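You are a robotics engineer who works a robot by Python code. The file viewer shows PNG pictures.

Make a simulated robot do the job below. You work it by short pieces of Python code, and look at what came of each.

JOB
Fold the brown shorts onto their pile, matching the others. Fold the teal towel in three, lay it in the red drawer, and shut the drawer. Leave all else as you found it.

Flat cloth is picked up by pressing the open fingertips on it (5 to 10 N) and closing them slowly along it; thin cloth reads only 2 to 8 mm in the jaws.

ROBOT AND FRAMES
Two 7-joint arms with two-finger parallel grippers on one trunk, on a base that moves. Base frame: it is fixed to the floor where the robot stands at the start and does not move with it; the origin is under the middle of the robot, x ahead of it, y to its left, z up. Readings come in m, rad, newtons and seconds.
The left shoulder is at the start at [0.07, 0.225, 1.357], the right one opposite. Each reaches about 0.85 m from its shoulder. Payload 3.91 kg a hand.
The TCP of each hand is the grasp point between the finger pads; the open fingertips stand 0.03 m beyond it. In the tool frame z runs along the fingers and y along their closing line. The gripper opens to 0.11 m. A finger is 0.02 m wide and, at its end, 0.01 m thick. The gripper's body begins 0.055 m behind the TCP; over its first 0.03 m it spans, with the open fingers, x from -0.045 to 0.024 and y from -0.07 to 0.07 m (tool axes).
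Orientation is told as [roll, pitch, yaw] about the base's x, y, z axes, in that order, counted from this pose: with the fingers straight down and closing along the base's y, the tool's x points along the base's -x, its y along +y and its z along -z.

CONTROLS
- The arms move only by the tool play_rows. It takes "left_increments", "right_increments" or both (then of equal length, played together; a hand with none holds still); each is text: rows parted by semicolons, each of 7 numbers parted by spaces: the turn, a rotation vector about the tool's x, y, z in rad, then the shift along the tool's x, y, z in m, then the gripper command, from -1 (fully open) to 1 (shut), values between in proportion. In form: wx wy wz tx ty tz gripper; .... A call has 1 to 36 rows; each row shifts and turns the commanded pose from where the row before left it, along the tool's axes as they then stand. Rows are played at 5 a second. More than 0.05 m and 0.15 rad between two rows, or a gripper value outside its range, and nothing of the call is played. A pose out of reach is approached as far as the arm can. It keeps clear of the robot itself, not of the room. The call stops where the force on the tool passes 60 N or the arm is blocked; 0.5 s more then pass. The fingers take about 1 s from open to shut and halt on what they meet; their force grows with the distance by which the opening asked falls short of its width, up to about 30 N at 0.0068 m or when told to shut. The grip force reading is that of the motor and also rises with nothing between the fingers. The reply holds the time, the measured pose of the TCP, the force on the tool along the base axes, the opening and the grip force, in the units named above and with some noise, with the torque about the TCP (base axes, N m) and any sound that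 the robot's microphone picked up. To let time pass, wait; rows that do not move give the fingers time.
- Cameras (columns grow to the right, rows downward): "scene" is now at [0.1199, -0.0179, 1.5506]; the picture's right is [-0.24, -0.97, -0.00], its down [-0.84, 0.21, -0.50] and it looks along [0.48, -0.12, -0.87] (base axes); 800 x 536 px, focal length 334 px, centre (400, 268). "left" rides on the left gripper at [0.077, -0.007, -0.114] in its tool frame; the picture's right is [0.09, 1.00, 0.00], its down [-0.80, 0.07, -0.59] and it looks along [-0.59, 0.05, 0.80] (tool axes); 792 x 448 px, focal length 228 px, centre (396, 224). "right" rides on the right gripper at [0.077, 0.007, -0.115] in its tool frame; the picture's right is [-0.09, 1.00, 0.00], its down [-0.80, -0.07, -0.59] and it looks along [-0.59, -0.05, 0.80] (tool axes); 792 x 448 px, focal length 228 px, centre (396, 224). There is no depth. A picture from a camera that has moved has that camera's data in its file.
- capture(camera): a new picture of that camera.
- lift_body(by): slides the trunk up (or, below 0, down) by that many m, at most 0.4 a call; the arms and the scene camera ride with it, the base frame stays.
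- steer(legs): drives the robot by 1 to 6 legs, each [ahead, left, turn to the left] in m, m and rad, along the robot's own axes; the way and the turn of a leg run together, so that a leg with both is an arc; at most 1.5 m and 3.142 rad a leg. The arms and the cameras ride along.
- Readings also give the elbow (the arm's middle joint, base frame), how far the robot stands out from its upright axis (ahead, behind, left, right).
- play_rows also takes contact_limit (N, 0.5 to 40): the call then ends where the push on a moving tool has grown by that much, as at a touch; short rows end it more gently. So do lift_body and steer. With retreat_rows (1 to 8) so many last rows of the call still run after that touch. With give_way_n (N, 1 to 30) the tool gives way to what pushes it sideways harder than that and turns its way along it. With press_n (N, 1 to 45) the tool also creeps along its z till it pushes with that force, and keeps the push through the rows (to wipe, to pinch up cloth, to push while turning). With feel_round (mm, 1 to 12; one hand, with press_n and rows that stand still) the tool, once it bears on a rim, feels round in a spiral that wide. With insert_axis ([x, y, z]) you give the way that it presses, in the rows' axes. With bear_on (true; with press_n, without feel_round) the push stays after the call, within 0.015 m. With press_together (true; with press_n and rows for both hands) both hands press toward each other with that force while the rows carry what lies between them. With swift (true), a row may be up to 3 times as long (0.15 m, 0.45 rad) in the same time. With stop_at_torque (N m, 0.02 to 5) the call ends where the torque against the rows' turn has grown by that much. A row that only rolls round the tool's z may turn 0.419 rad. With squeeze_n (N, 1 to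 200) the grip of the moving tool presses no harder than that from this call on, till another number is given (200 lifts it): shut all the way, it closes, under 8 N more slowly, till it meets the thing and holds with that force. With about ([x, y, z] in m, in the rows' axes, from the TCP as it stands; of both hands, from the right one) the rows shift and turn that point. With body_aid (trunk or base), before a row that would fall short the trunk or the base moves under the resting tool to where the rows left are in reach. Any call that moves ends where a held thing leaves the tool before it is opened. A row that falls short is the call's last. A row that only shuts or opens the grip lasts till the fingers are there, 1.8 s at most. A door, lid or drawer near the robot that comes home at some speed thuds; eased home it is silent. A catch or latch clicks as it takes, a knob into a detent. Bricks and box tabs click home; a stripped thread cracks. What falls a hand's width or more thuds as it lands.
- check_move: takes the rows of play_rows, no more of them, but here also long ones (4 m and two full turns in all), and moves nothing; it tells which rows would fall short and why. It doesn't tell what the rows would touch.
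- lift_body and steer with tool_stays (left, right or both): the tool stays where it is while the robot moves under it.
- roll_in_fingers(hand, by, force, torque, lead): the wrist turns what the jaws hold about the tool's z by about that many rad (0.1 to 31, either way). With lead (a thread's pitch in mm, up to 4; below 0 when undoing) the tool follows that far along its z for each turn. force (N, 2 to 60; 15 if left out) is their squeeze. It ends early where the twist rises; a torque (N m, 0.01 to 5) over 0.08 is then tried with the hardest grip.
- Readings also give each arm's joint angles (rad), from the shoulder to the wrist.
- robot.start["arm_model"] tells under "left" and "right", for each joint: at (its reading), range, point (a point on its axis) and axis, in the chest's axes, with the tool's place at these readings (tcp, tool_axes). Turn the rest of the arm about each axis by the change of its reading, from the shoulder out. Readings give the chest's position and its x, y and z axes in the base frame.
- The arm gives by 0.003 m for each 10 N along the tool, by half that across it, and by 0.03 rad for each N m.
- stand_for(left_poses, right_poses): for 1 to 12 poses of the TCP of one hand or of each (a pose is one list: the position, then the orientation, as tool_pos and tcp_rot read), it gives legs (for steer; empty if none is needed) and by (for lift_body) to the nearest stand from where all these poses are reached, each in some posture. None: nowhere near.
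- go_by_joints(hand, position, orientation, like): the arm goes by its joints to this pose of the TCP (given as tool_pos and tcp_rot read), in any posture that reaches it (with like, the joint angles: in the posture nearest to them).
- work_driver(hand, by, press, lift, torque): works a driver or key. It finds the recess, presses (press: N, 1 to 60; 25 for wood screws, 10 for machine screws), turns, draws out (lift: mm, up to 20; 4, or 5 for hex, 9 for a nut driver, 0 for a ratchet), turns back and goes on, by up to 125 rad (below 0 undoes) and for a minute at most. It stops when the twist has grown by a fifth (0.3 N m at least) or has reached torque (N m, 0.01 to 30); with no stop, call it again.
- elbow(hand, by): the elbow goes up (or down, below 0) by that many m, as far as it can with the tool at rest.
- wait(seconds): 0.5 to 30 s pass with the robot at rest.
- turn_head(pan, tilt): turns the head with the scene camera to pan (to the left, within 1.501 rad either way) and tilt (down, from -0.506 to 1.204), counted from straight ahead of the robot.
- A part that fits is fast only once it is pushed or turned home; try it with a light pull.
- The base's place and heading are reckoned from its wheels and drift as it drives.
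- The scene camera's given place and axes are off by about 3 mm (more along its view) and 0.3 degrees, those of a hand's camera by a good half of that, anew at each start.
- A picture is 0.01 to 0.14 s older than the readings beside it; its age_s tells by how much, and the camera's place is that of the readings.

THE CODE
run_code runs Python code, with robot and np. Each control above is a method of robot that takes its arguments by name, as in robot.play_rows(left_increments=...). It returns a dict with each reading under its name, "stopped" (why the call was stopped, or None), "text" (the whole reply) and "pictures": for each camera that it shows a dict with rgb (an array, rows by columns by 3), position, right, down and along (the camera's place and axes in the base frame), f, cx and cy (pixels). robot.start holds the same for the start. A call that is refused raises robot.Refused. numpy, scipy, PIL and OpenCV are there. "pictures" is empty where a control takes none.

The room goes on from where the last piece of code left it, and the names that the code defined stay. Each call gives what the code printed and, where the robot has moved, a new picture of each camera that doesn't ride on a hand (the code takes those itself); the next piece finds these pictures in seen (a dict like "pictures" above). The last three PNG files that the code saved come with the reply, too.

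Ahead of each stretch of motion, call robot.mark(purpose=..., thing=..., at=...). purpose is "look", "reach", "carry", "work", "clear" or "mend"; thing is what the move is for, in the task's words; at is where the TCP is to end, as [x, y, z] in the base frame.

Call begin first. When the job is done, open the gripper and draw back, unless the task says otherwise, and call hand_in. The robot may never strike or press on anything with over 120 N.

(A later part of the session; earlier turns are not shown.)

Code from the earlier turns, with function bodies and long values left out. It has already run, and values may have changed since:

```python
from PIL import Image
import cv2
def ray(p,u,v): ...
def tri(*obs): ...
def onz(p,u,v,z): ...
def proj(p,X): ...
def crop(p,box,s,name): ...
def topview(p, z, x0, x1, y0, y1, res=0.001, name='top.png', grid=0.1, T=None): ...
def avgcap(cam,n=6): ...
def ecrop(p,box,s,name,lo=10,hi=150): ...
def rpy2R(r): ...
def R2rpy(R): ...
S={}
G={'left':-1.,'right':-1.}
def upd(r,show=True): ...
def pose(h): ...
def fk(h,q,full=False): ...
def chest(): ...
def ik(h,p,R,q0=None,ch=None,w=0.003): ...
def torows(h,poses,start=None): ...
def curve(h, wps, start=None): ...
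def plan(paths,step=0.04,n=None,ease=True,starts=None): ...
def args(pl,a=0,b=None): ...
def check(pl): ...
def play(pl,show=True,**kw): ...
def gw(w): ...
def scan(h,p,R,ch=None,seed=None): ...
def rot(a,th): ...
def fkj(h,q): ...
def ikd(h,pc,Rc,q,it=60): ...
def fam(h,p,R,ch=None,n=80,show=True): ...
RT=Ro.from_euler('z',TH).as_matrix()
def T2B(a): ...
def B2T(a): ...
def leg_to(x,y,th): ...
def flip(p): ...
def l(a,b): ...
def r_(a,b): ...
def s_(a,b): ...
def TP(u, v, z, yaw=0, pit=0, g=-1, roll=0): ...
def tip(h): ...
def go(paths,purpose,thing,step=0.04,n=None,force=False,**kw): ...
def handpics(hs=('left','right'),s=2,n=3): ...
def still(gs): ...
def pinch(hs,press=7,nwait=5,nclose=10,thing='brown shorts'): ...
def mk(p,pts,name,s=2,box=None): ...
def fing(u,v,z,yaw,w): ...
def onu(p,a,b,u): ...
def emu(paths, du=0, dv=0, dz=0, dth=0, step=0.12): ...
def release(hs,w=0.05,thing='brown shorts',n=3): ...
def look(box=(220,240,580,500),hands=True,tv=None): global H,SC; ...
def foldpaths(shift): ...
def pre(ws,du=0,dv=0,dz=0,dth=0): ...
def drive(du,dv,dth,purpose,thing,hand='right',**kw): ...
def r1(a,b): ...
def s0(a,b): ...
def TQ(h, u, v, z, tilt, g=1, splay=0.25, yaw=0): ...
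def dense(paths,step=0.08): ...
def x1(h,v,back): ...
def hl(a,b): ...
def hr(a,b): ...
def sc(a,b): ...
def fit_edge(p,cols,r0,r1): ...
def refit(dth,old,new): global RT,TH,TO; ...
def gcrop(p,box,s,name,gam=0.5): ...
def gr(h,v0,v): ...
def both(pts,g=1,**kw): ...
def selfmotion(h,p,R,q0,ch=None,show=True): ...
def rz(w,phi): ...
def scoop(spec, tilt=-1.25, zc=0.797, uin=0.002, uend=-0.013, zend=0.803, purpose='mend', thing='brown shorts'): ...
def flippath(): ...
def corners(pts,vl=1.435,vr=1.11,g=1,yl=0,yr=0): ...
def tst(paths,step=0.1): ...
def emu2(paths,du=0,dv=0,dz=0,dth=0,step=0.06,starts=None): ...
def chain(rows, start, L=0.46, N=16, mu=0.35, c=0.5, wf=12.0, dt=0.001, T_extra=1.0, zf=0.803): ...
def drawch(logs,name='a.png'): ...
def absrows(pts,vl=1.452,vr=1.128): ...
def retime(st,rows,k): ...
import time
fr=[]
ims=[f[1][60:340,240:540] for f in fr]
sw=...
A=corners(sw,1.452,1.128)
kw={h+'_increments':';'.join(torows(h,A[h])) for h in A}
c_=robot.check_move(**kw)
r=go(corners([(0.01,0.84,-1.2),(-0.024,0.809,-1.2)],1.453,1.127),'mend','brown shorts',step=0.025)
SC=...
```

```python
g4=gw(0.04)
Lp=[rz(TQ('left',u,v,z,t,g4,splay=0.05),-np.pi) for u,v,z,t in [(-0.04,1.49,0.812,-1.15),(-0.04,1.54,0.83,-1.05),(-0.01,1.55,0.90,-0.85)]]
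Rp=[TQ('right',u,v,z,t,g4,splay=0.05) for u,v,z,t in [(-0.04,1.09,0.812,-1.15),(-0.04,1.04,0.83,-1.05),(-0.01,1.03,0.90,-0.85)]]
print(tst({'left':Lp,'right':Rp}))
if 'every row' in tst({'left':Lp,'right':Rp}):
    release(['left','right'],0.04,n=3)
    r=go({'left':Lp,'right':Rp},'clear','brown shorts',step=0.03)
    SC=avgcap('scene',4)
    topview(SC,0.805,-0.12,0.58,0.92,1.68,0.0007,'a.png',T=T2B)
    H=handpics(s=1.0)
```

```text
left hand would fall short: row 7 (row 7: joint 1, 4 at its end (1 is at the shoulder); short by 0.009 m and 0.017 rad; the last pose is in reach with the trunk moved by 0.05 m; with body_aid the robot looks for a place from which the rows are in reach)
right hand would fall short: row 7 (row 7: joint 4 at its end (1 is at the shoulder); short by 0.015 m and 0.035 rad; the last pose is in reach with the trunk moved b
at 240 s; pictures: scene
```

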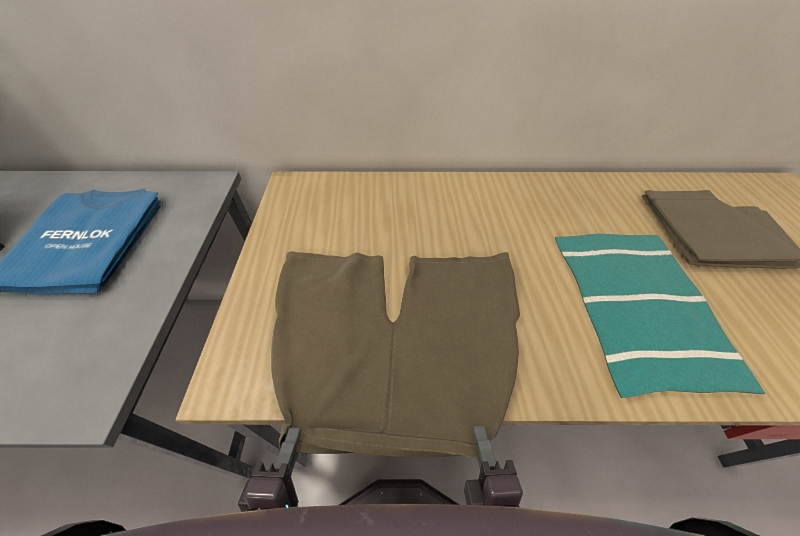

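```python
g5=gw(0.05)
Lp=[rz(TQ('left',u,v,z,t,g4,splay=0.05),-np.pi) for u,v,z,t in [(-0.037,1.49,0.812,-1.15),(-0.035,1.54,0.83,-1.05),(0.04,1.56,0.88,-0.8)]]
Rp=[TQ('right',u,v,z,t,g4,splay=0.05) for u,v,z,t in [(-0.037,1.09,0.812,-1.15),(-0.035,1.04,0.83,-1.05),(0.04,1.02,0.88,-0.8)]]
print(tst({'left':Lp,'right':Rp}))
def chk(paths,step=0.045):
    pl=plan(paths,step=step)
    N=len(next(iter(pl.values())));k=int(np.ceil(N/36));idx=list(range(N-1,-1,-k))[::-1]
    r=robot.check_move(**{h+'_increments':';'.join(torows(h,[v[i] for i in idx])) for h,v in pl.items()})
    return len(idx),r['text'][:700]
for du,dv,dth,dz in [(0.03,0.045,0.51,0),(0.03,0.045,0.51,0.05),(0.0,0.06,0.51,0)]:
    L2=pre([TP(0.02,1.495,0.88,0.2,0.08,g5),TP(0.02,1.495,0.811,0.2,0.08,g5)],du,dv,dz,dth)
    R2=pre([TP(0.36,1.55,0.88,0.15,-0.22,g5),TP(0.36,1.55,0.811,0.15,-0.22,g5)],du,dv,dz,dth)
    print(du,dv,dth,dz,chk({'left':Lp+L2,'right':Rp+R2}));print()
```

```text
every row is in reach
0.03 0.045 0.51 0 (27, 'left hand would fall short: row 14, 15, 16, 17, 18, 19, 20, 21, 22, 26, 27 (row 14: joint 1, 4, 7 at its end (1 is at the shoulder); short by 0.005 m and 0.017 rad; another posture of the arm reaches the last pose; with body_aid the robot looks for a place from which the rows are in reach)')

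0.03 0.045 0.51 0.05 (27, 'left hand would fall short: row 15, 16, 17, 18, 19, 20, 21, 22, 25, 26, 27 (row 15: joint 1, 7 at its end (1 is at the shoulder); short by 0.025 m and 0.105 rad; another posture of the arm reaches the last pose; with body_aid the robot looks for a place from which the rows are in reach)')

0.0 0.06 0.51 0 (27, 'left hand would fall short: row 14, 15, 16, 17, 18, 19, 20, 21, 22, 26, 27 (row 14: joint 1, 7 at its end (1 is at the shoulder); short by 0.02 m and 0.087 rad; another posture of the arm reaches the last pose; with body_aid the robot looks for a place from which the rows are in reach)')
at 240 s; pictures: scene
```

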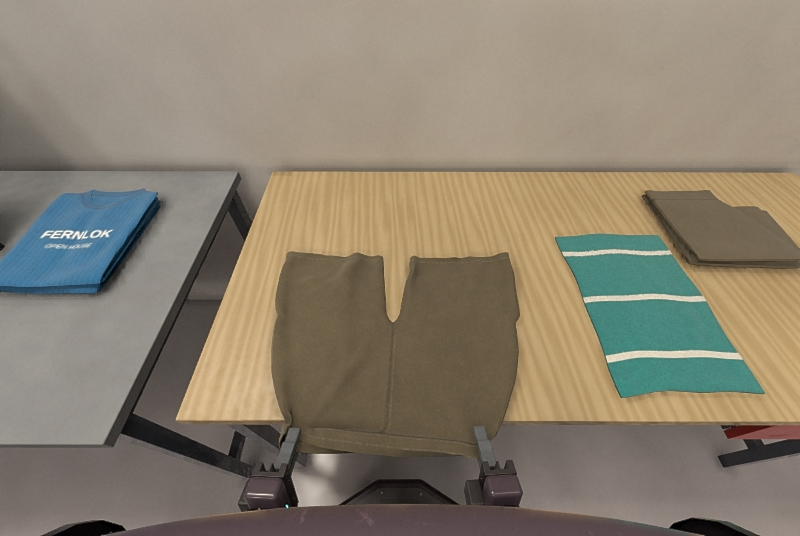

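```python
for du,dv,dth,dz in [(0.03,0.045,0.51,0),(0.0,0.06,0.51,0)]:
  for yl in [0.2,0.0]:
    L2=pre([rz(TP(0.02,1.495,0.88,yl,0.0,g5),np.pi),rz(TP(0.02,1.495,0.811,yl,0.0,g5),np.pi)],du,dv,dz,dth)
    R2=pre([TP(0.36,1.55,0.88,0.15,-0.22,g5),TP(0.36,1.55,0.811,0.15,-0.22,g5)],du,dv,dz,dth)
    print(du,dv,dth,dz,yl,chk({'left':Lp+L2,'right':Rp+R2}));print()
```

```text
0.03 0.045 0.51 0 0.2 (27, 'left hand would fall short: row 10, 11, 12, 13, 14, 15, 16, 18 (row 10: joint 4, 7 at its end (1 is at the shoulder); short by 0.014 m and 0.087 rad; another posture of the arm reaches the last pose; with body_aid the robot looks for a place from which the rows are in reach)')

0.03 0.045 0.51 0 0.0 (27, 'left hand would fall short: row 10, 11, 12, 13, 14, 15, 16, 17, 18, 19, 20, 21, 23 (row 10: joint 4, 7 at its end (1 is at the shoulder); short by 0.013 m and 0.07 rad; another posture of the arm reaches the last pose; with body_aid the robot looks for a place from which the rows are in reach)')

0.0 0.06 0.51 0 0.2 (27, 'left hand would fall short: row 10, 11, 12, 13, 14, 15 (row 10: joint 4, 7 at its end (1 is at the shoulder); short by 0.015 m and 0.087 rad; another posture of the arm reaches the last pose; with body_aid the robot looks for a place from which the rows are in reach)')

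0.0 0.06 0.51 0 0.0 (27, 'left hand would fall short: row 10, 11, 12, 13, 14, 15, 16, 17, 18, 19, 20, 21, 22, 24 (row 10: joint 4, 7 at its end (1 is at the shoulder); short by 0.014 m and 0.07 rad; another posture of the arm reaches the last pose; with body_aid the robot looks for a place from which the rows are in reach)')

at 240 s; pictures: scene
```

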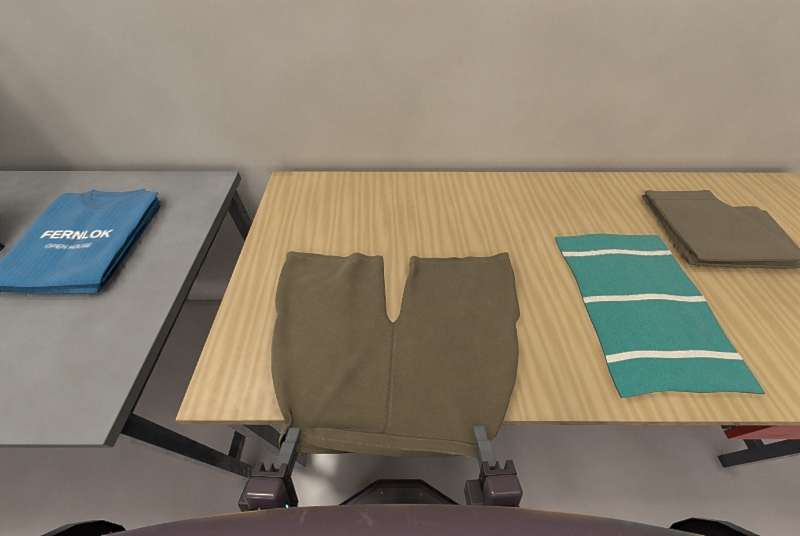

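```python
du,dv,dth,dz=0.03,0.045,0.51,0
w=pre([TP(0.02,1.495,0.811,0.2,0.08,g5)],du,dv,dz,dth)[0]
o=fam('left',w[0],w[1])
print(S['left_joint angles'],S['left_elbow'],S['chest position'])
for mid in [[TP(0.14,1.52,0.90,-0.6,-0.45,g5)],[TP(0.16,1.45,0.90,-0.5,-0.3,g5)],[TP(0.20,1.48,0.90,-0.2,-0.4,g5)],[TP(0.12,1.52,0.88,0.0,-0.5,g5)]]:
    L2=pre([TP(0.02,1.495,0.87,0.2,0.08,g5),TP(0.02,1.495,0.811,0.2,0.08,g5)],du,dv,dz,dth)
    print(chk({'left':Lp+mid+L2}));print()
```

```text
[ 1.17  0.3  -1.65  1.72 -1.47 -0.33  2.69] [0.77 1.09 1.14] 0.0
[ 0.14  0.16 -0.93  1.84  0.74 -1.96 -0.11] [0.56 1.08 0.96] 0.05
[ 0.03  0.1  -0.78  1.87  0.4  -1.92  0.08] [0.53 1.07 0.96] 0.09
[-0.04  0.03 -0.65  1.88  0.09 -1.91  0.26] [0.5  1.06 0.96] 0.1
[-0.1  -0.07 -0.51  1.87 -0.28 -1.91  0.47] [0.48 1.03 0.96] 0.1
[-0.14 -0.18 -0.38  1.85 -0.62 -1.94  0.66] [0.47 1.   0.96] 0.07
[-0.15 -0.31 -0.26  1.82 -0.94 -2.    0.83] [0.46 0.97 0.97] 0.01

[-0.764, 0.752, -0.89, 2.025, 1.04, 0.106, 1.941] [0.379, 1.267, 1.084] [0.4045, 0.8422, 1.2582]
(19, 'left hand would fall short: row 16, 17, 18, 19 (row 16: joint 1, 2 at its end (1 is at the shoulder); short by 0.01 m and 0.017 rad; another posture of the arm reaches the last pose; with body_aid the robot looks for a place from which the rows are in reach)')

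(35, 'left hand would fall short: row 29, 30, 31, 32, 33, 34, 35 (row 29: joint 1, 2 at its end (1 is at the shoulder); short by 0.018 m and 0.035 rad; another posture of the arm reaches the last pose; with body_aid the robot looks for a place from which the rows are in reach)')

(34, 'left hand would fall short: row 27, 28, 29, 30, 31, 32, 33, 34 (row 27: joint 1, 2 at its end (1 is at the shoulder); short by 0.004 m and 0.0 rad; another posture of the arm reaches the last pose; with body_aid the robot looks for a place from which the rows are in reach)')

(32, 'left hand would fall short: row 26, 27, 28, 29, 30, 31, 32 (row 26: joint 1, 2 at its end (1 is at the shoulder); short by 0.031 m and 0.052 rad; another posture of the arm reaches the last pose; with body_aid the robot looks for a place from which the rows are in reach)')
at 240 s; pictures: scene
```

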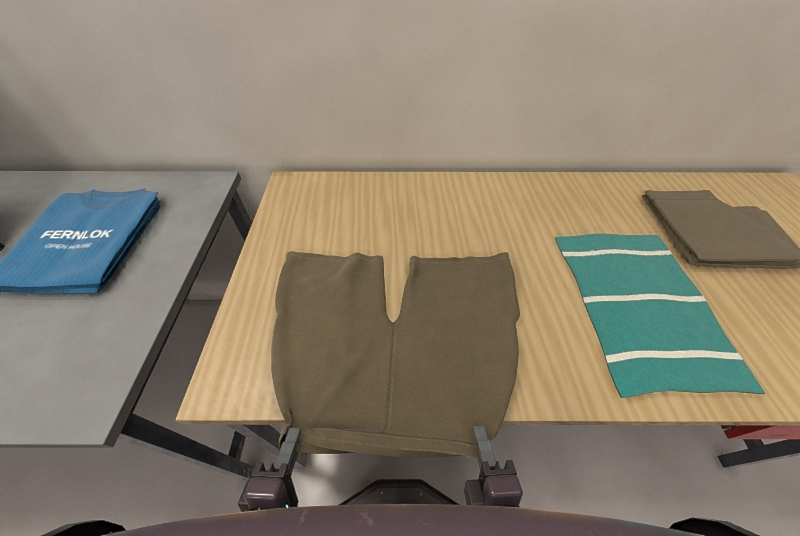

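```python
release(['left','right'],0.04,n=3)
r=go({'left':Lp,'right':Rp},'clear','brown shorts',step=0.03)
SC=avgcap('scene',4)
topview(SC,0.805,-0.12,0.58,0.92,1.68,0.0007,'a.png',T=T2B)
H=handpics(s=1.0)
```

```text
[('left', 0.0403), ('right', 0.0403)] None
CHECK 9 rows: every row is in reach
t 245.7 stopped None
  left [0.7575, 1.0938, 0.8998] [-0.806, 0.035, 1.407] F [-2.5, 1.0, 0.7] w 0.0403 gf 0.0 q [-0.688, 1.782, -0.696, 2.44, 0.805, -0.613, 2.77] elb [0.585, 1.344, 1.288]
  right [0.6843, 0.5502, 0.899] [-0.806, -0.03, 1.48] F [-0.5, 0.2, -1.2] w 0.0403 gf 0.1 q [-0.757, 1.487, -0.569, 2.477, 0.757, -0.689, -0.661] elb [0.394, 0.316, 1.221]
  ["left joints allow a turn about the tool's z of: [5.934, -0.175]", "right joints allow a turn about the tool's z of: [3.665, -2.269]"]
at 246 s; pictures: scene, a.png, left.png, right.png
```

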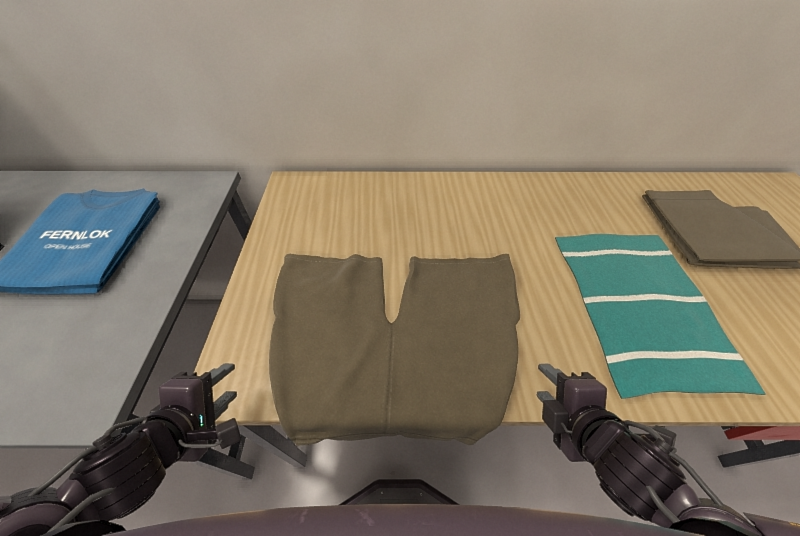

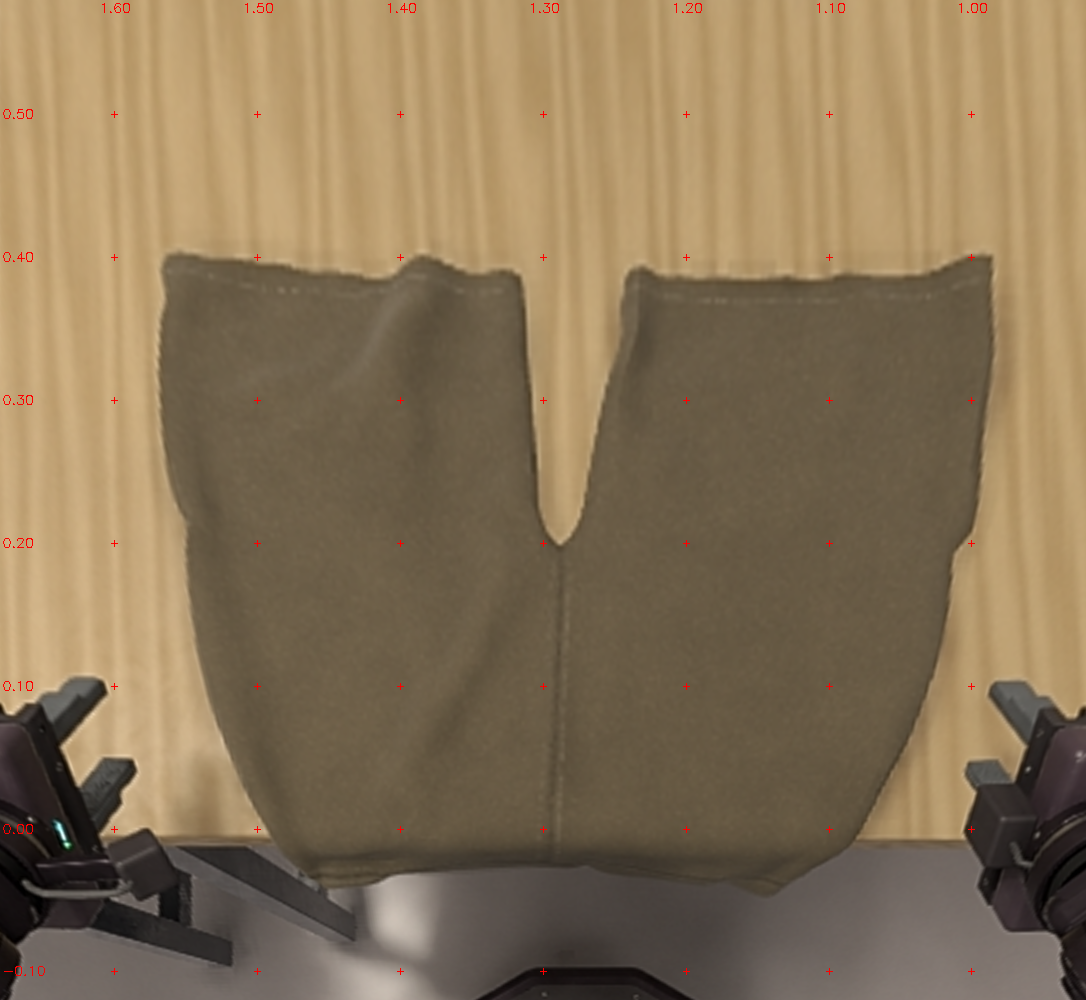

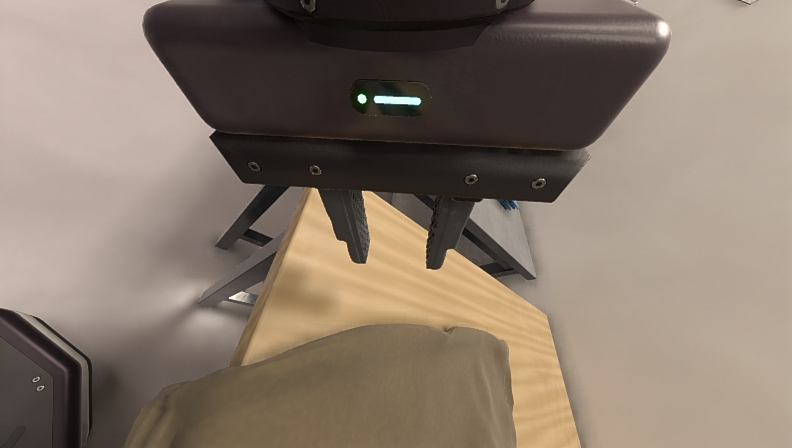

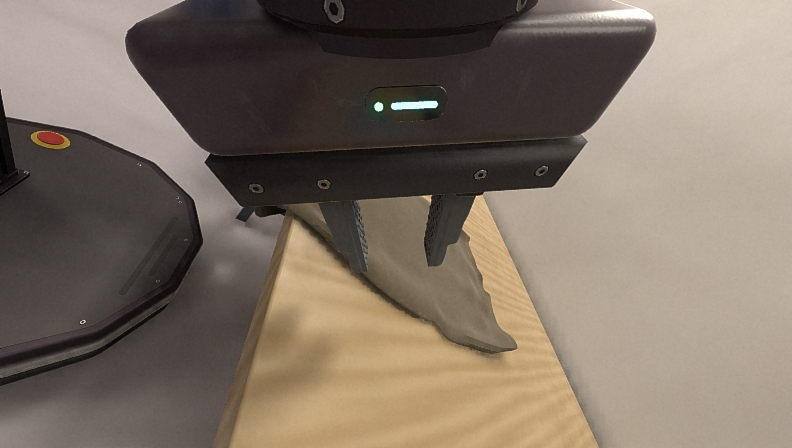

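```python
def slideP(z,u): return {'left':[TP(u,1.47,z,-0.15,-0.3,g5)],'right':[TP(u,1.10,z,0.15,-0.3,g5)]}
def cat(*ps):
    out={}
    for p in ps:
        for h in p: out.setdefault(h,[]).extend(p[h])
    return out
A=cat(slideP(0.87,0.33),slideP(0.812,0.35),slideP(0.806,0.385),slideP(0.87,0.37))
print(chk(A))
for du,dv,dth,dz in [(0.06,0.045,0.51,0),(0.06,0.045,0.51,0.05),(0.06,0.045,0.51,0.1),(0.04,0.045,0.51,0.03)]:
    B={'left':pre([TP(0.02,1.495,0.87,0.2,0.08,g5),TP(0.02,1.495,0.805,0.2,0.08,g5)],du,dv,dz,dth),
       'right':pre([TP(0.39,1.553,0.87,0.15,-0.22,g5),TP(0.39,1.553,0.805,0.15,-0.22,g5)],du,dv,dz,dth)}
    print(du,dv,dth,dz,chk(cat(A,B)));print()
```

```text
(19, 'every row is in reach')
0.06 0.045 0.51 0 (19, 'every row is in reach')

0.06 0.045 0.51 0.05 (19, 'every row is in reach')

0.06 0.045 0.51 0.1 (19, 'every row is in reach')

0.04 0.045 0.51 0.03 (19, 'every row is in reach')
at 246 s; pictures: scene
```

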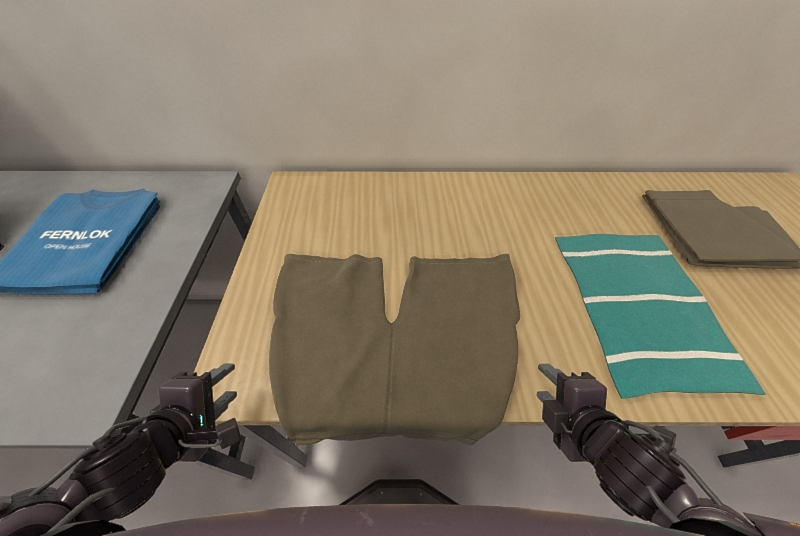

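```python
r=go(cat(slideP(0.865,0.32),slideP(0.813,0.35)),'mend','brown shorts',step=0.042)
def pslide(ends,n=5,nwait=3,press=4,purpose='mend',thing='brown shorts'):
    # ends: hand -> (du,dv) along the table while pressing
    kw={}
    for h,(du_,dv_) in ends.items():
        p,R=pose(h);t=R.T@(RT@np.array([du_,dv_,0]))
        w=np.ones(n);w[0]=w[-1]=0.5;w/=w.sum()
        kw[h+'_increments']=';'.join([f'0 0 0 0 0 0 {G[h]:.3f}']*nwait+[f'0 0 0 {t[0]*k:.5f} {t[1]*k:.5f} {t[2]*k:.5f} {G[h]:.3f}' for k in w])
    h=list(ends)[0]
    robot.mark(purpose=purpose,thing=thing,at=[float(x) for x in pose(h)[0]+RT@np.array([*ends[h],0])])
    r=upd(robot.play_rows(**kw,press_n=press))
    for h in ends: print(h,'tip',tip(h).round(4))
    return r
if r and not r['stopped']:
    r=pslide({'left':(0.034,0.004),'right':(0.034,0.0)},n=5,nwait=4,press=4)
    SC=avgcap('scene',4)
    topview(SC,0.805,-0.12,0.58,0.92,1.68,0.0007,'a.png',T=T2B)
    H=handpics(s=1.0)
```

```text
CHECK 18 rows: every row is in reach
t 251.1 stopped None
  left [1.0597, 0.9621, 0.841] [0.0, -0.298, -0.278] F [-1.1, 0.7, 0.7] w 0.0493 gf 0.1 q [0.909, 0.489, -0.895, 1.063, -1.15, -0.679, 1.545] elb [0.74, 1.153, 1.101]
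  right [1.0131, 0.5937, 0.8411] [0.002, -0.299, 0.028] F [1.1, -1.2, -0.2] w 0.0493 gf 0.1 q [0.457, -0.012, -0.065, 1.246, -0.264, -1.395, 0.175] elb [0.595, 0.595, 0.998]
  ["left joints allow a turn about the tool's z of: [5.411, -3.84]", "right joints allow a turn about the tool's z of: [1.92, -5.585]"]
t 253.4 stopped None
  left [1.0956, 0.9616, 0.8373] [0.0, -0.298, -0.278] F [-1.4, 0.5, -0.4] w 0.0493 gf 0.0 q [0.998, 0.393, -0.916, 0.819, -1.08, -0.634, 1.405] elb [0.759, 1.123, 1.115]
  right [1.0487, 0.5896, 0.8351] [0.002, -0.299, 0.028] F [0.2, -1.7, -0.6] w 0.0493 gf 0.1 q [0.595, -0.012, -0.08, 1.03, -0.237, -1.314, 0.161] elb [0.629, 0.591, 1.022]
  ["left joints allow a turn about the tool's z of: [5.411, -4.014]", "right joints allow a turn about the tool's z of: [1.92, -5.411]"]
left tip [0.3852 1.4738 0.8086]
right tip [0.3856 1.1016 0.8064]
at 253 s; pictures: scene, a.png, left.png, right.png
```

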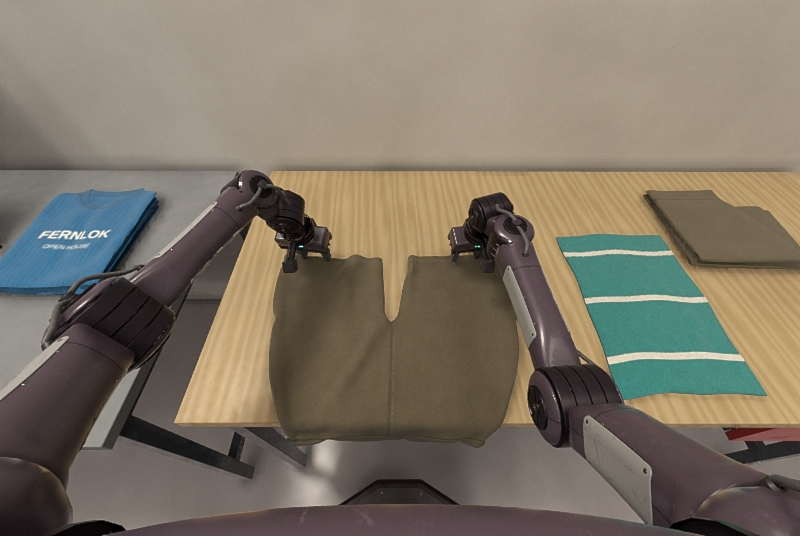

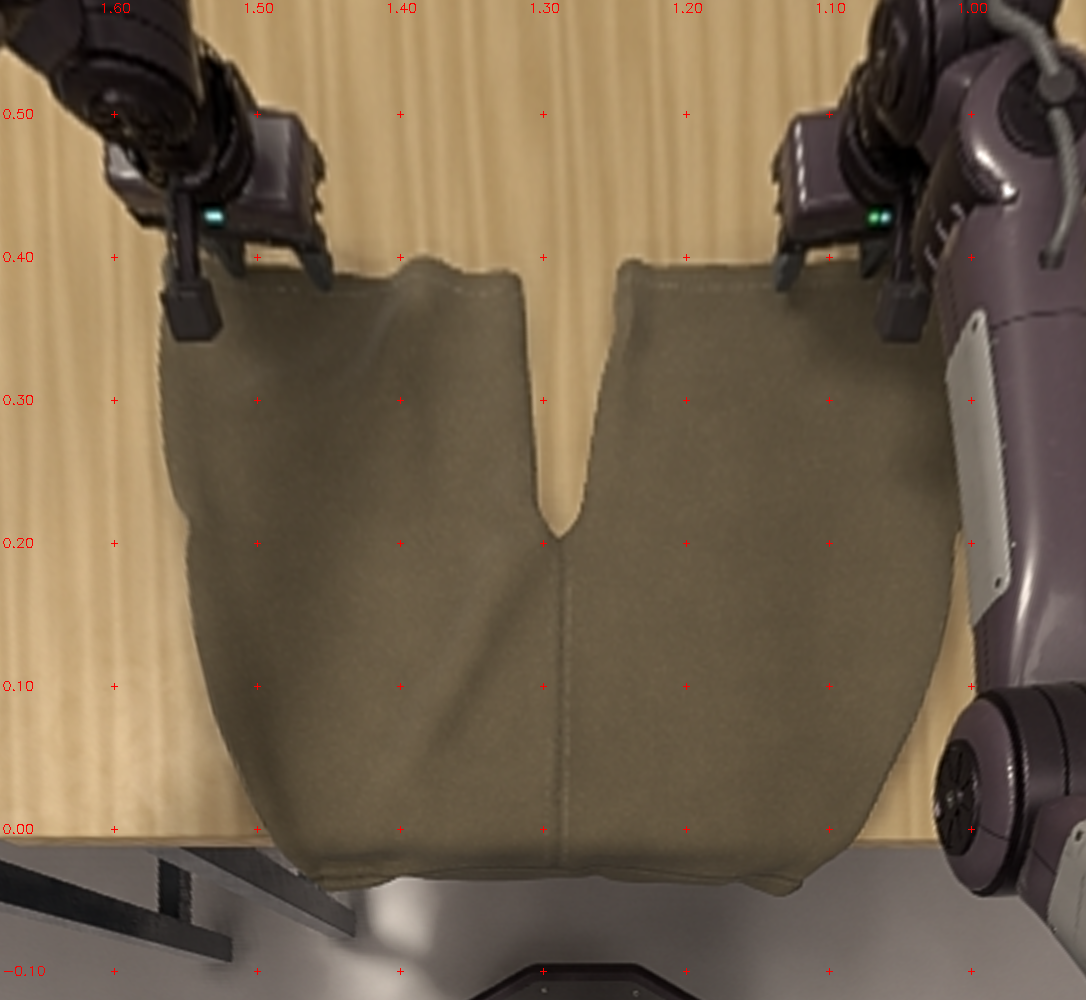

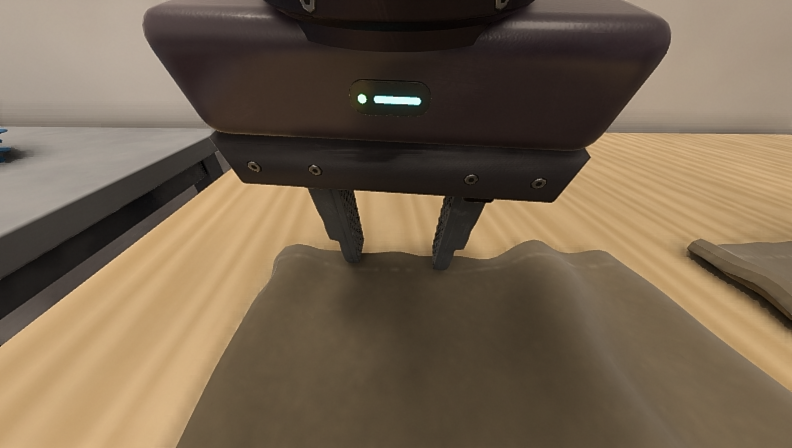

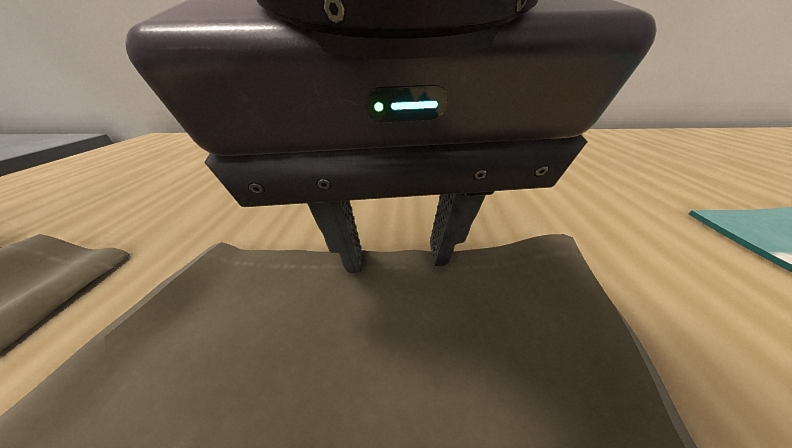

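```python
print(chk({'left':[TP(0.418,1.476,0.803,-0.15,-0.3,g5)],'right':[TP(0.414,1.10,0.803,0.15,-0.3,g5)]}))
r=pslide({'left':(0.032,0.003),'right':(0.026,0.0)},n=5,nwait=6,press=7)
SC=avgcap('scene',4)
topview(SC,0.805,-0.12,0.58,0.92,1.68,0.0007,'a.png',T=T2B)
H=handpics(s=1.0)
```

```text
(3, 'every row is in reach')
t 256.1 stopped None
  left [1.1291, 0.9597, 0.8345] [0.0, -0.297, -0.278] F [-2.3, 0.7, 2.4] w 0.0493 gf 0.0 q [1.114, 0.244, -0.93, 0.464, -0.99, -0.564, 1.218] elb [0.778, 1.077, 1.139]
  right [1.0752, 0.5857, 0.8341] [0.002, -0.297, 0.03] F [-2.4, 0.4, 3.4] w 0.0493 gf 0.0 q [0.721, -0.016, -0.087, 0.831, -0.218, -1.243, 0.14] elb [0.657, 0.588, 1.047]
  ["left joints allow a turn about the tool's z of: [5.411, -5.585]", "right joints allow a turn about the tool's z of: [2.793, -5.411]"]
left tip [0.4186 1.4761 0.8058]
right tip [0.4123 1.101  0.8054]
at 257 s; pictures: scene, a.png, left.png, right.png
```

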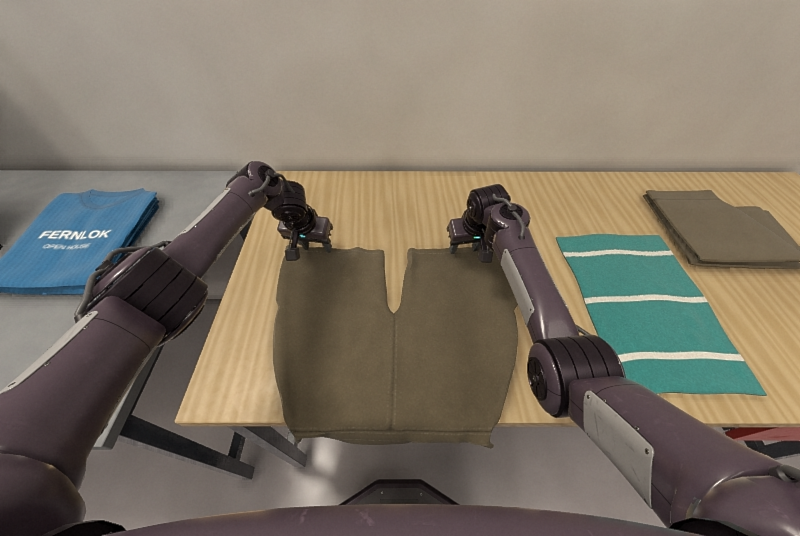

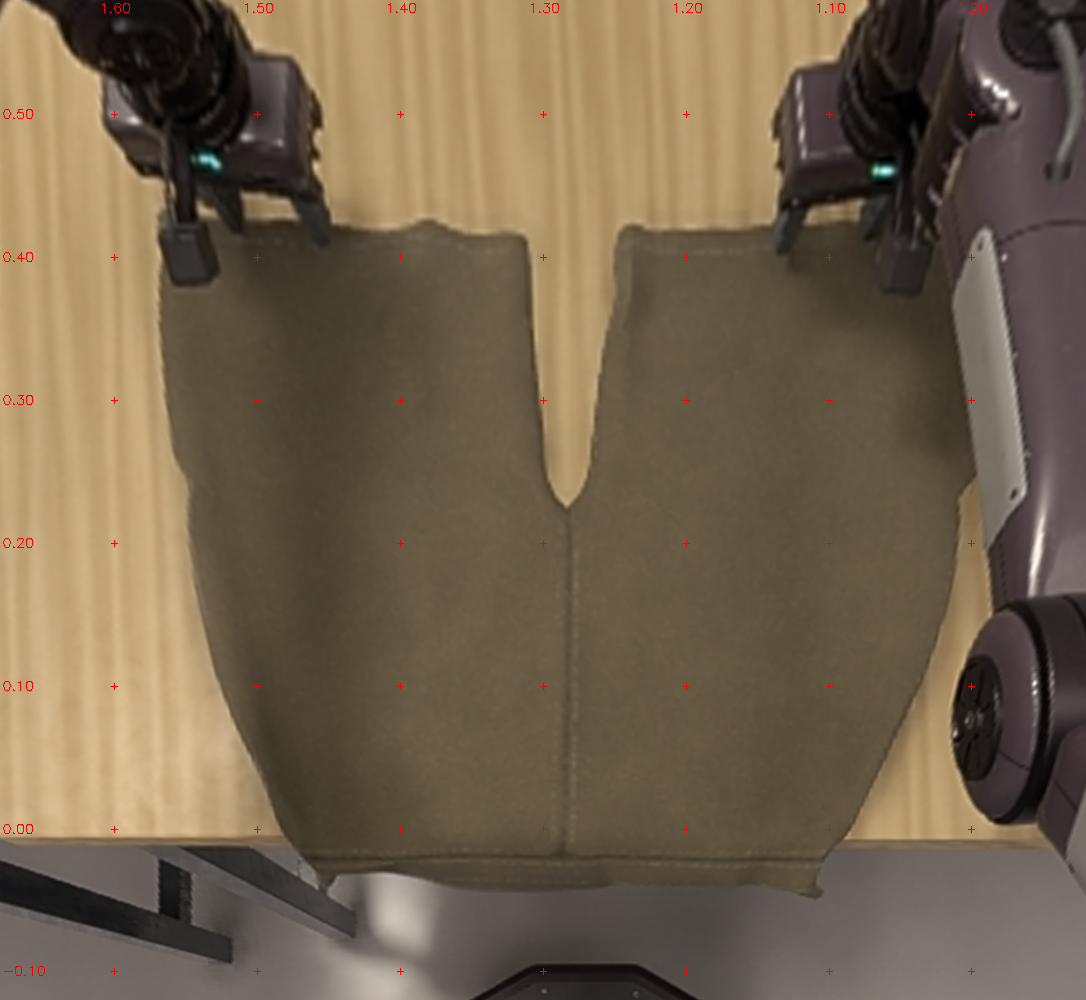

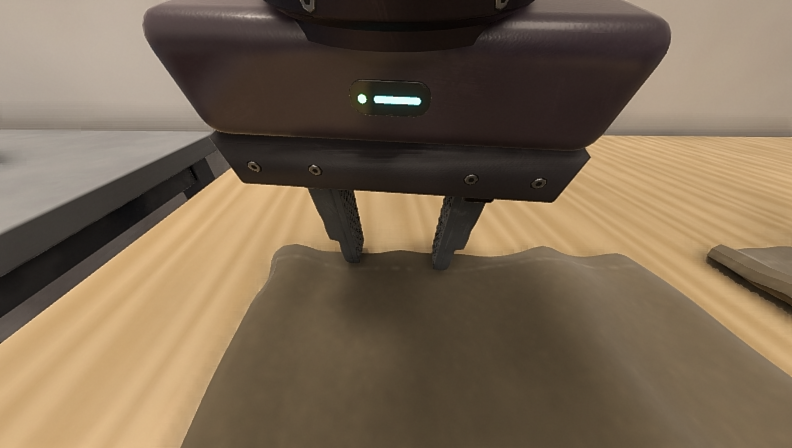

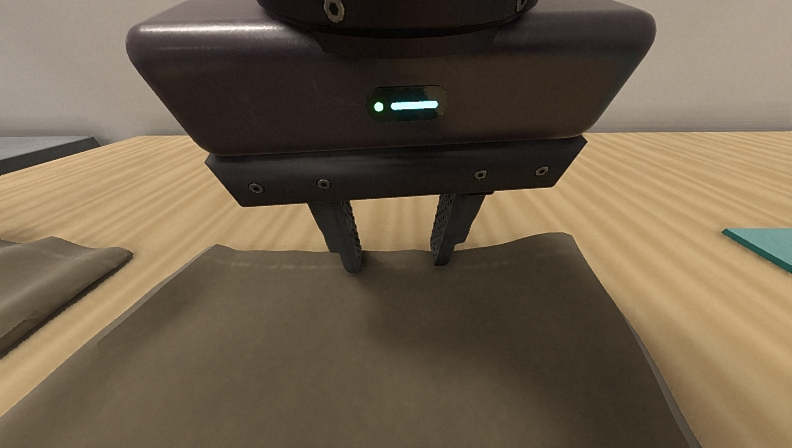

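```python
du,dv,dth,dz=0.06,0.048,0.51,0
A={'left':[TP(0.41,1.476,0.84,-0.15,-0.3,g5),TP(0.30,1.43,0.875,-0.2,-0.2,g5)]+pre([TP(0.015,1.481,0.865,0.2,0.08,g5)],du,dv,dz,dth),
   'right':[TP(0.408,1.10,0.835,0.15,-0.3,g5),TP(0.39,1.12,0.86,-0.05,-0.27,g5)]+pre([TP(0.39,1.557,0.865,0.15,-0.22,g5)],du,dv,dz,dth)}
B={'left':pre([TP(0.015,1.481,0.803,0.2,0.08,g5),TP(0.015,1.447,0.895,0.2,0.08,g5)],du,dv,dz,dth),'right':pre([TP(0.39,1.557,0.803,0.15,-0.22,g5),TP(0.39,1.432,1.015,0.15,-0.22,g5)],du,dv,dz,dth)}
C={'left':pre([TP(0.015,1.12,0.823,0.2,0.08,g5)],du,dv-0.3,dz,dth),'right':pre([TP(0.39,1.03,0.823,0.15,-0.22,g5)],du,dv-0.3,dz,dth)}
print(chk(cat(A,B,C)))
print([B2T(w[0]).round(3) for w in A['left']],[B2T(w[0]).round(3) for w in A['right']])
```

```text
(32, 'left hand would fall short: row 23, 24 (row 23: joint 5, 7 at its end (1 is at the shoulder); short by 0.014 m and 0.0 rad; another posture of the arm reaches the last pose; with body_aid the robot looks for a place from which the rows are in reach)')
[array([0.401, 1.477, 0.869]), array([0.294, 1.431, 0.904]), array([0.007, 1.29 , 0.895])] [array([0.399, 1.099, 0.864]), array([0.382, 1.12 , 0.889]), array([0.363, 1.176, 0.894])]
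at 258 s; pictures: scene
```

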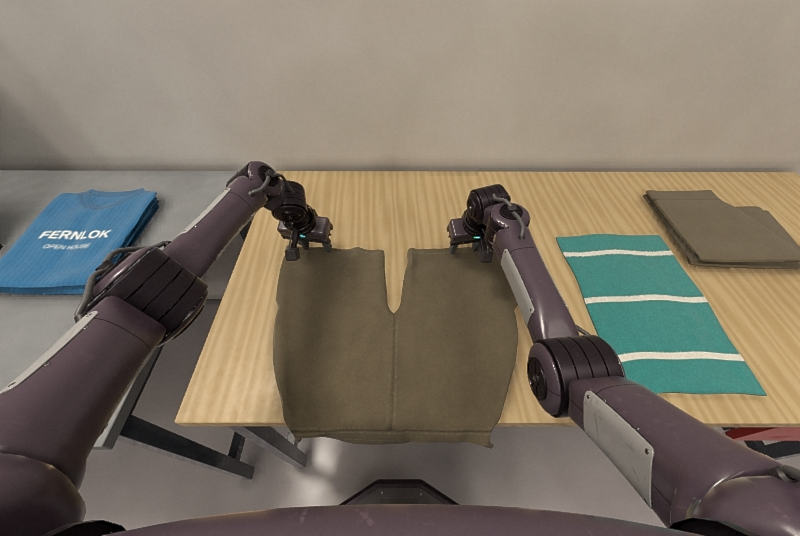

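```python
def foldpaths(du,dv,dth,dz,yl=0.2,pl_=0.08,pr=-0.22,side=0.3):
    A={'left':[TP(0.41,1.476,0.84,-0.15,-0.3,g5),TP(0.30,1.43,0.875,-0.2,-0.2,g5)]+pre([TP(0.015,1.481,0.865,yl,pl_,g5)],du,dv,dz,dth),
       'right':[TP(0.408,1.10,0.835,0.15,-0.3,g5),TP(0.39,1.12,0.86,-0.05,-0.27,g5)]+pre([TP(0.39,1.557,0.865,0.15,pr,g5)],du,dv,dz,dth)}
    B={'left':pre([TP(0.015,1.481,0.803,yl,pl_,g5),TP(0.015,1.447,0.895,yl,pl_,g5)],du,dv,dz,dth),'right':pre([TP(0.39,1.557,0.803,0.15,pr,g5),TP(0.39,1.432,1.015,0.15,pr,g5)],du,dv,dz,dth)}
    C={'left':pre([TP(0.015,1.12,0.823,yl,pl_,g5),TP(0.015,1.06,0.817,yl,pl_,g5)],du,dv-side,dz,dth),'right':pre([TP(0.39,1.03,0.823,0.15,pr,g5),TP(0.39,0.97,0.817,0.15,pr,g5)],du,dv-side,dz,dth)}
    return A,B,C
for a_ in [(0.06,0.048,0.51,0.05),(0.06,0.048,0.51,0.1),(0.03,0.048,0.51,0),(0.04,0.02,0.51,0),(0.04,0.02,0.45,0),(0.06,0.048,0.51,0,0.0),(0.04,0.03,0.51,0,0.1,0.0,-0.25)]:
    print(a_,chk(cat(*foldpaths(*a_))));print()
```

```text
(0.06, 0.048, 0.51, 0.05) (34, 'every row is in reach')

(0.06, 0.048, 0.51, 0.1) (34, 'every row is in reach')

(0.03, 0.048, 0.51, 0) (33, 'every row is in reach')

(0.04, 0.02, 0.51, 0) (32, 'every row is in reach')

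(0.04, 0.02, 0.45, 0) (32, 'every row is in reach')

(0.06, 0.048, 0.51, 0, 0.0) (33, 'every row is in reach')

(0.04, 0.03, 0.51, 0, 0.1, 0.0, -0.25) (33, 'every row is in reach')
at 258 s; pictures: scene
```

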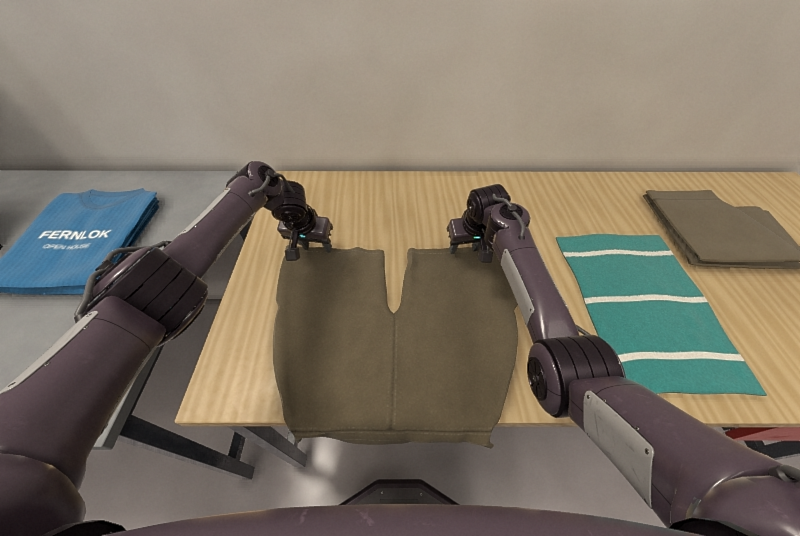

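```python
du,dv,dth=0.04,0.025,0.51
A,B,C=foldpaths(du,dv,dth,0,0.15)
print(chk(cat(A,B,C)))
r=go(A,'reach','brown shorts',step=0.042)
if r and not r['stopped']:
    r=drive(du,dv,dth,'reach','brown shorts')
    SC=avgcap('scene',4)
    topview(SC,0.805,-0.12,0.58,0.92,1.68,0.0007,'a.png',T=T2B)
    H=handpics(s=1.0)
    print(tip('left'),tip('right'))
```

```text
(33, 'every row is in reach')
CHECK 13 rows: every row is in reach
t 260.7 stopped None
  left [0.734, 0.8317, 0.895] [0.0, 0.075, -0.485] F [0.2, 0.4, -0.5] w 0.0493 gf 0.1 q [1.576, 0.3, -1.909, 1.984, -1.278, -0.061, 2.882] elb [0.802, 1.088, 1.25]
  right [1.0742, 0.6744, 0.8927] [0.0, -0.222, -0.489] F [0.4, -1.9, -1.3] w 0.0493 gf 0.1 q [0.817, -0.15, -0.319, 0.846, 0.124, -1.489, 0.574] elb [0.678, 0.631, 1.066]
  ["left joints allow a turn about the tool's z of: [6.109, -0.175]", "right joints allow a turn about the tool's z of: [1.396, -4.887]"]
t 262.8 stopped None
  left [0.7376, 1.0167, 0.8951] [0.0, 0.075, 0.037] F [-0.9, 0.0, -0.8] w 0.0493 gf 0.1 q [1.576, 0.3, -1.909, 1.984, -1.278, -0.061, 2.882] elb [0.669, 1.274, 1.25]
  right [1.1109, 1.0491, 0.8926] [0.0, -0.222, 0.031] F [0.9, 0.0, -0.9] w 0.0493 gf 0.1 q [0.815, -0.148, -0.319, 0.846, 0.124, -1.489, 0.574] elb [0.789, 0.815, 1.066]
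base [-0.256  1.295  0.   ] 0.52
[0.01213511 1.48420698 0.86518434] [0.38710618 1.56484665 0.86333623]
at 263 s; pictures: scene, a.png, left.png, right.png
```

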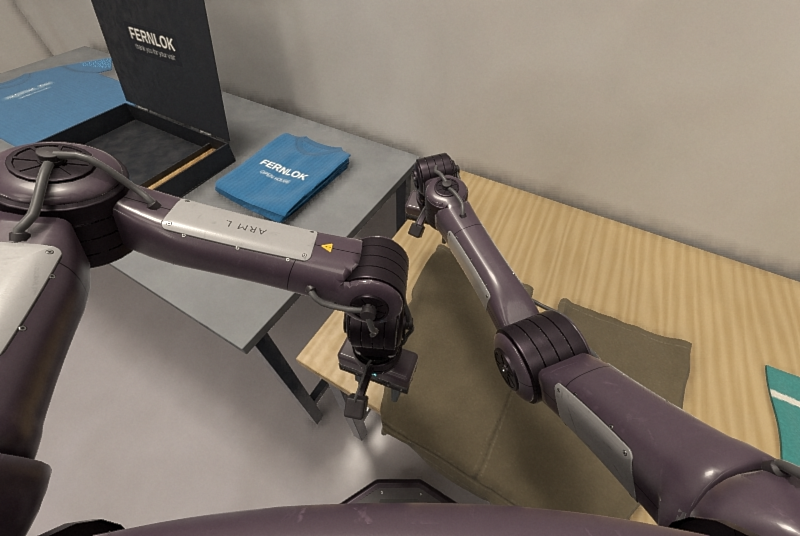

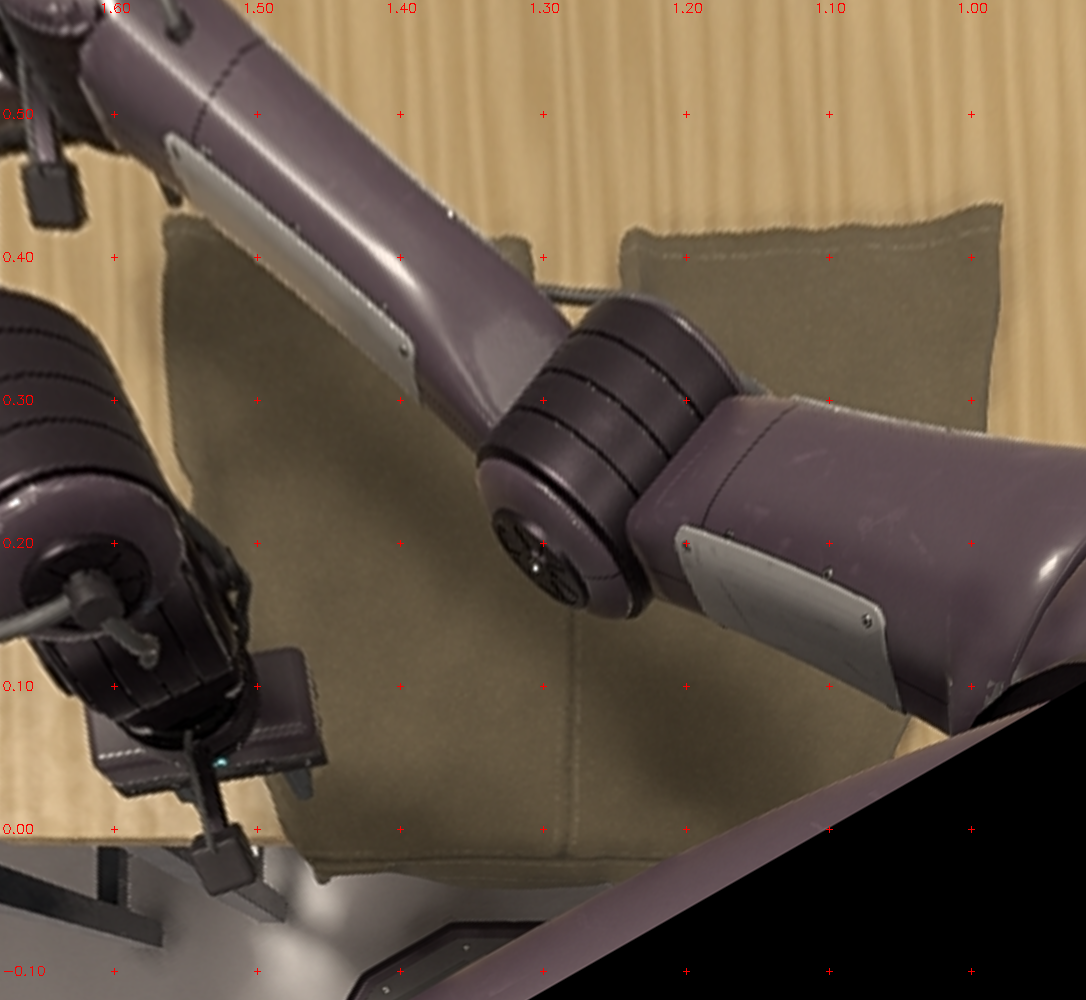

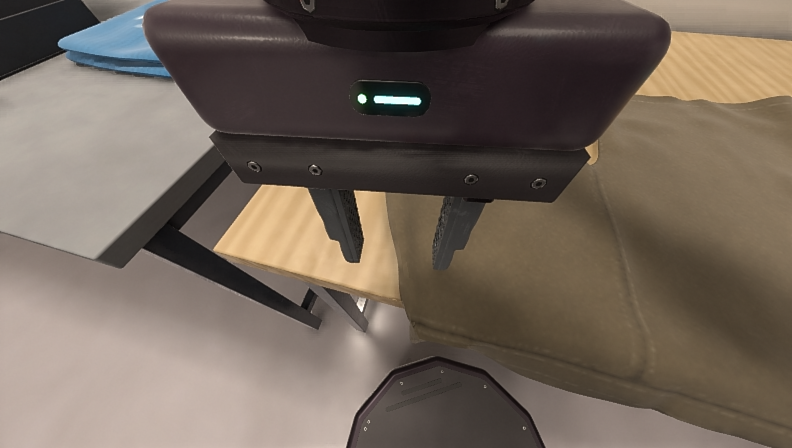

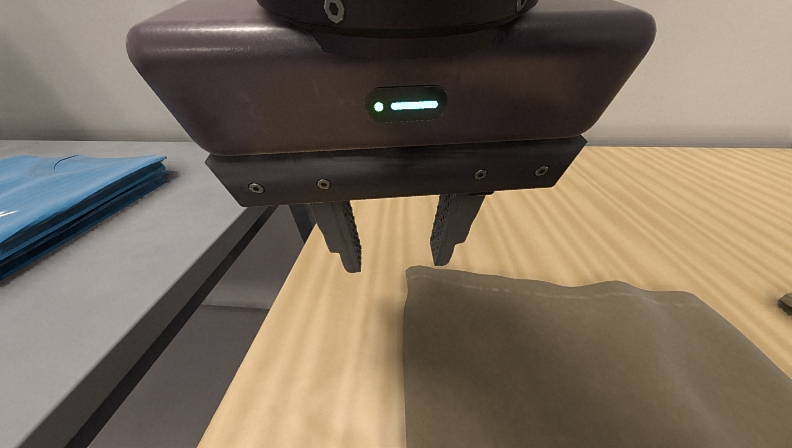

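```python
a=topview(H['left'],0.806,-0.08,0.14,1.25,1.60,0.0005,None,0.05,T=T2B)
b_=topview(H['right'],0.806,0.26,0.48,1.30,1.65,0.0005,None,0.05,T=T2B)
Image.fromarray(np.vstack([b_,a])).save('a.png')
```

```text
Traceback (most recent call last):
  File "code94", line 3, in <module>
    Image.fromarray(np.vstack([b_,a])).save('a.png')
                    ~~~~~~~~~^^^^^^^^
ValueError: all the input array dimensions except for the concatenation axis must match exactly, but along dimension 1, the array at index 0 has size 700 and the array at index 1 has size 701
at 263 s; pictures: none, as the robot has not moved
```

```python
Image.fromarray(np.vstack([b_[:,:700],a[:,:700]])).save('a.png')
```

```text
at 263 s; pictures: a.png
```

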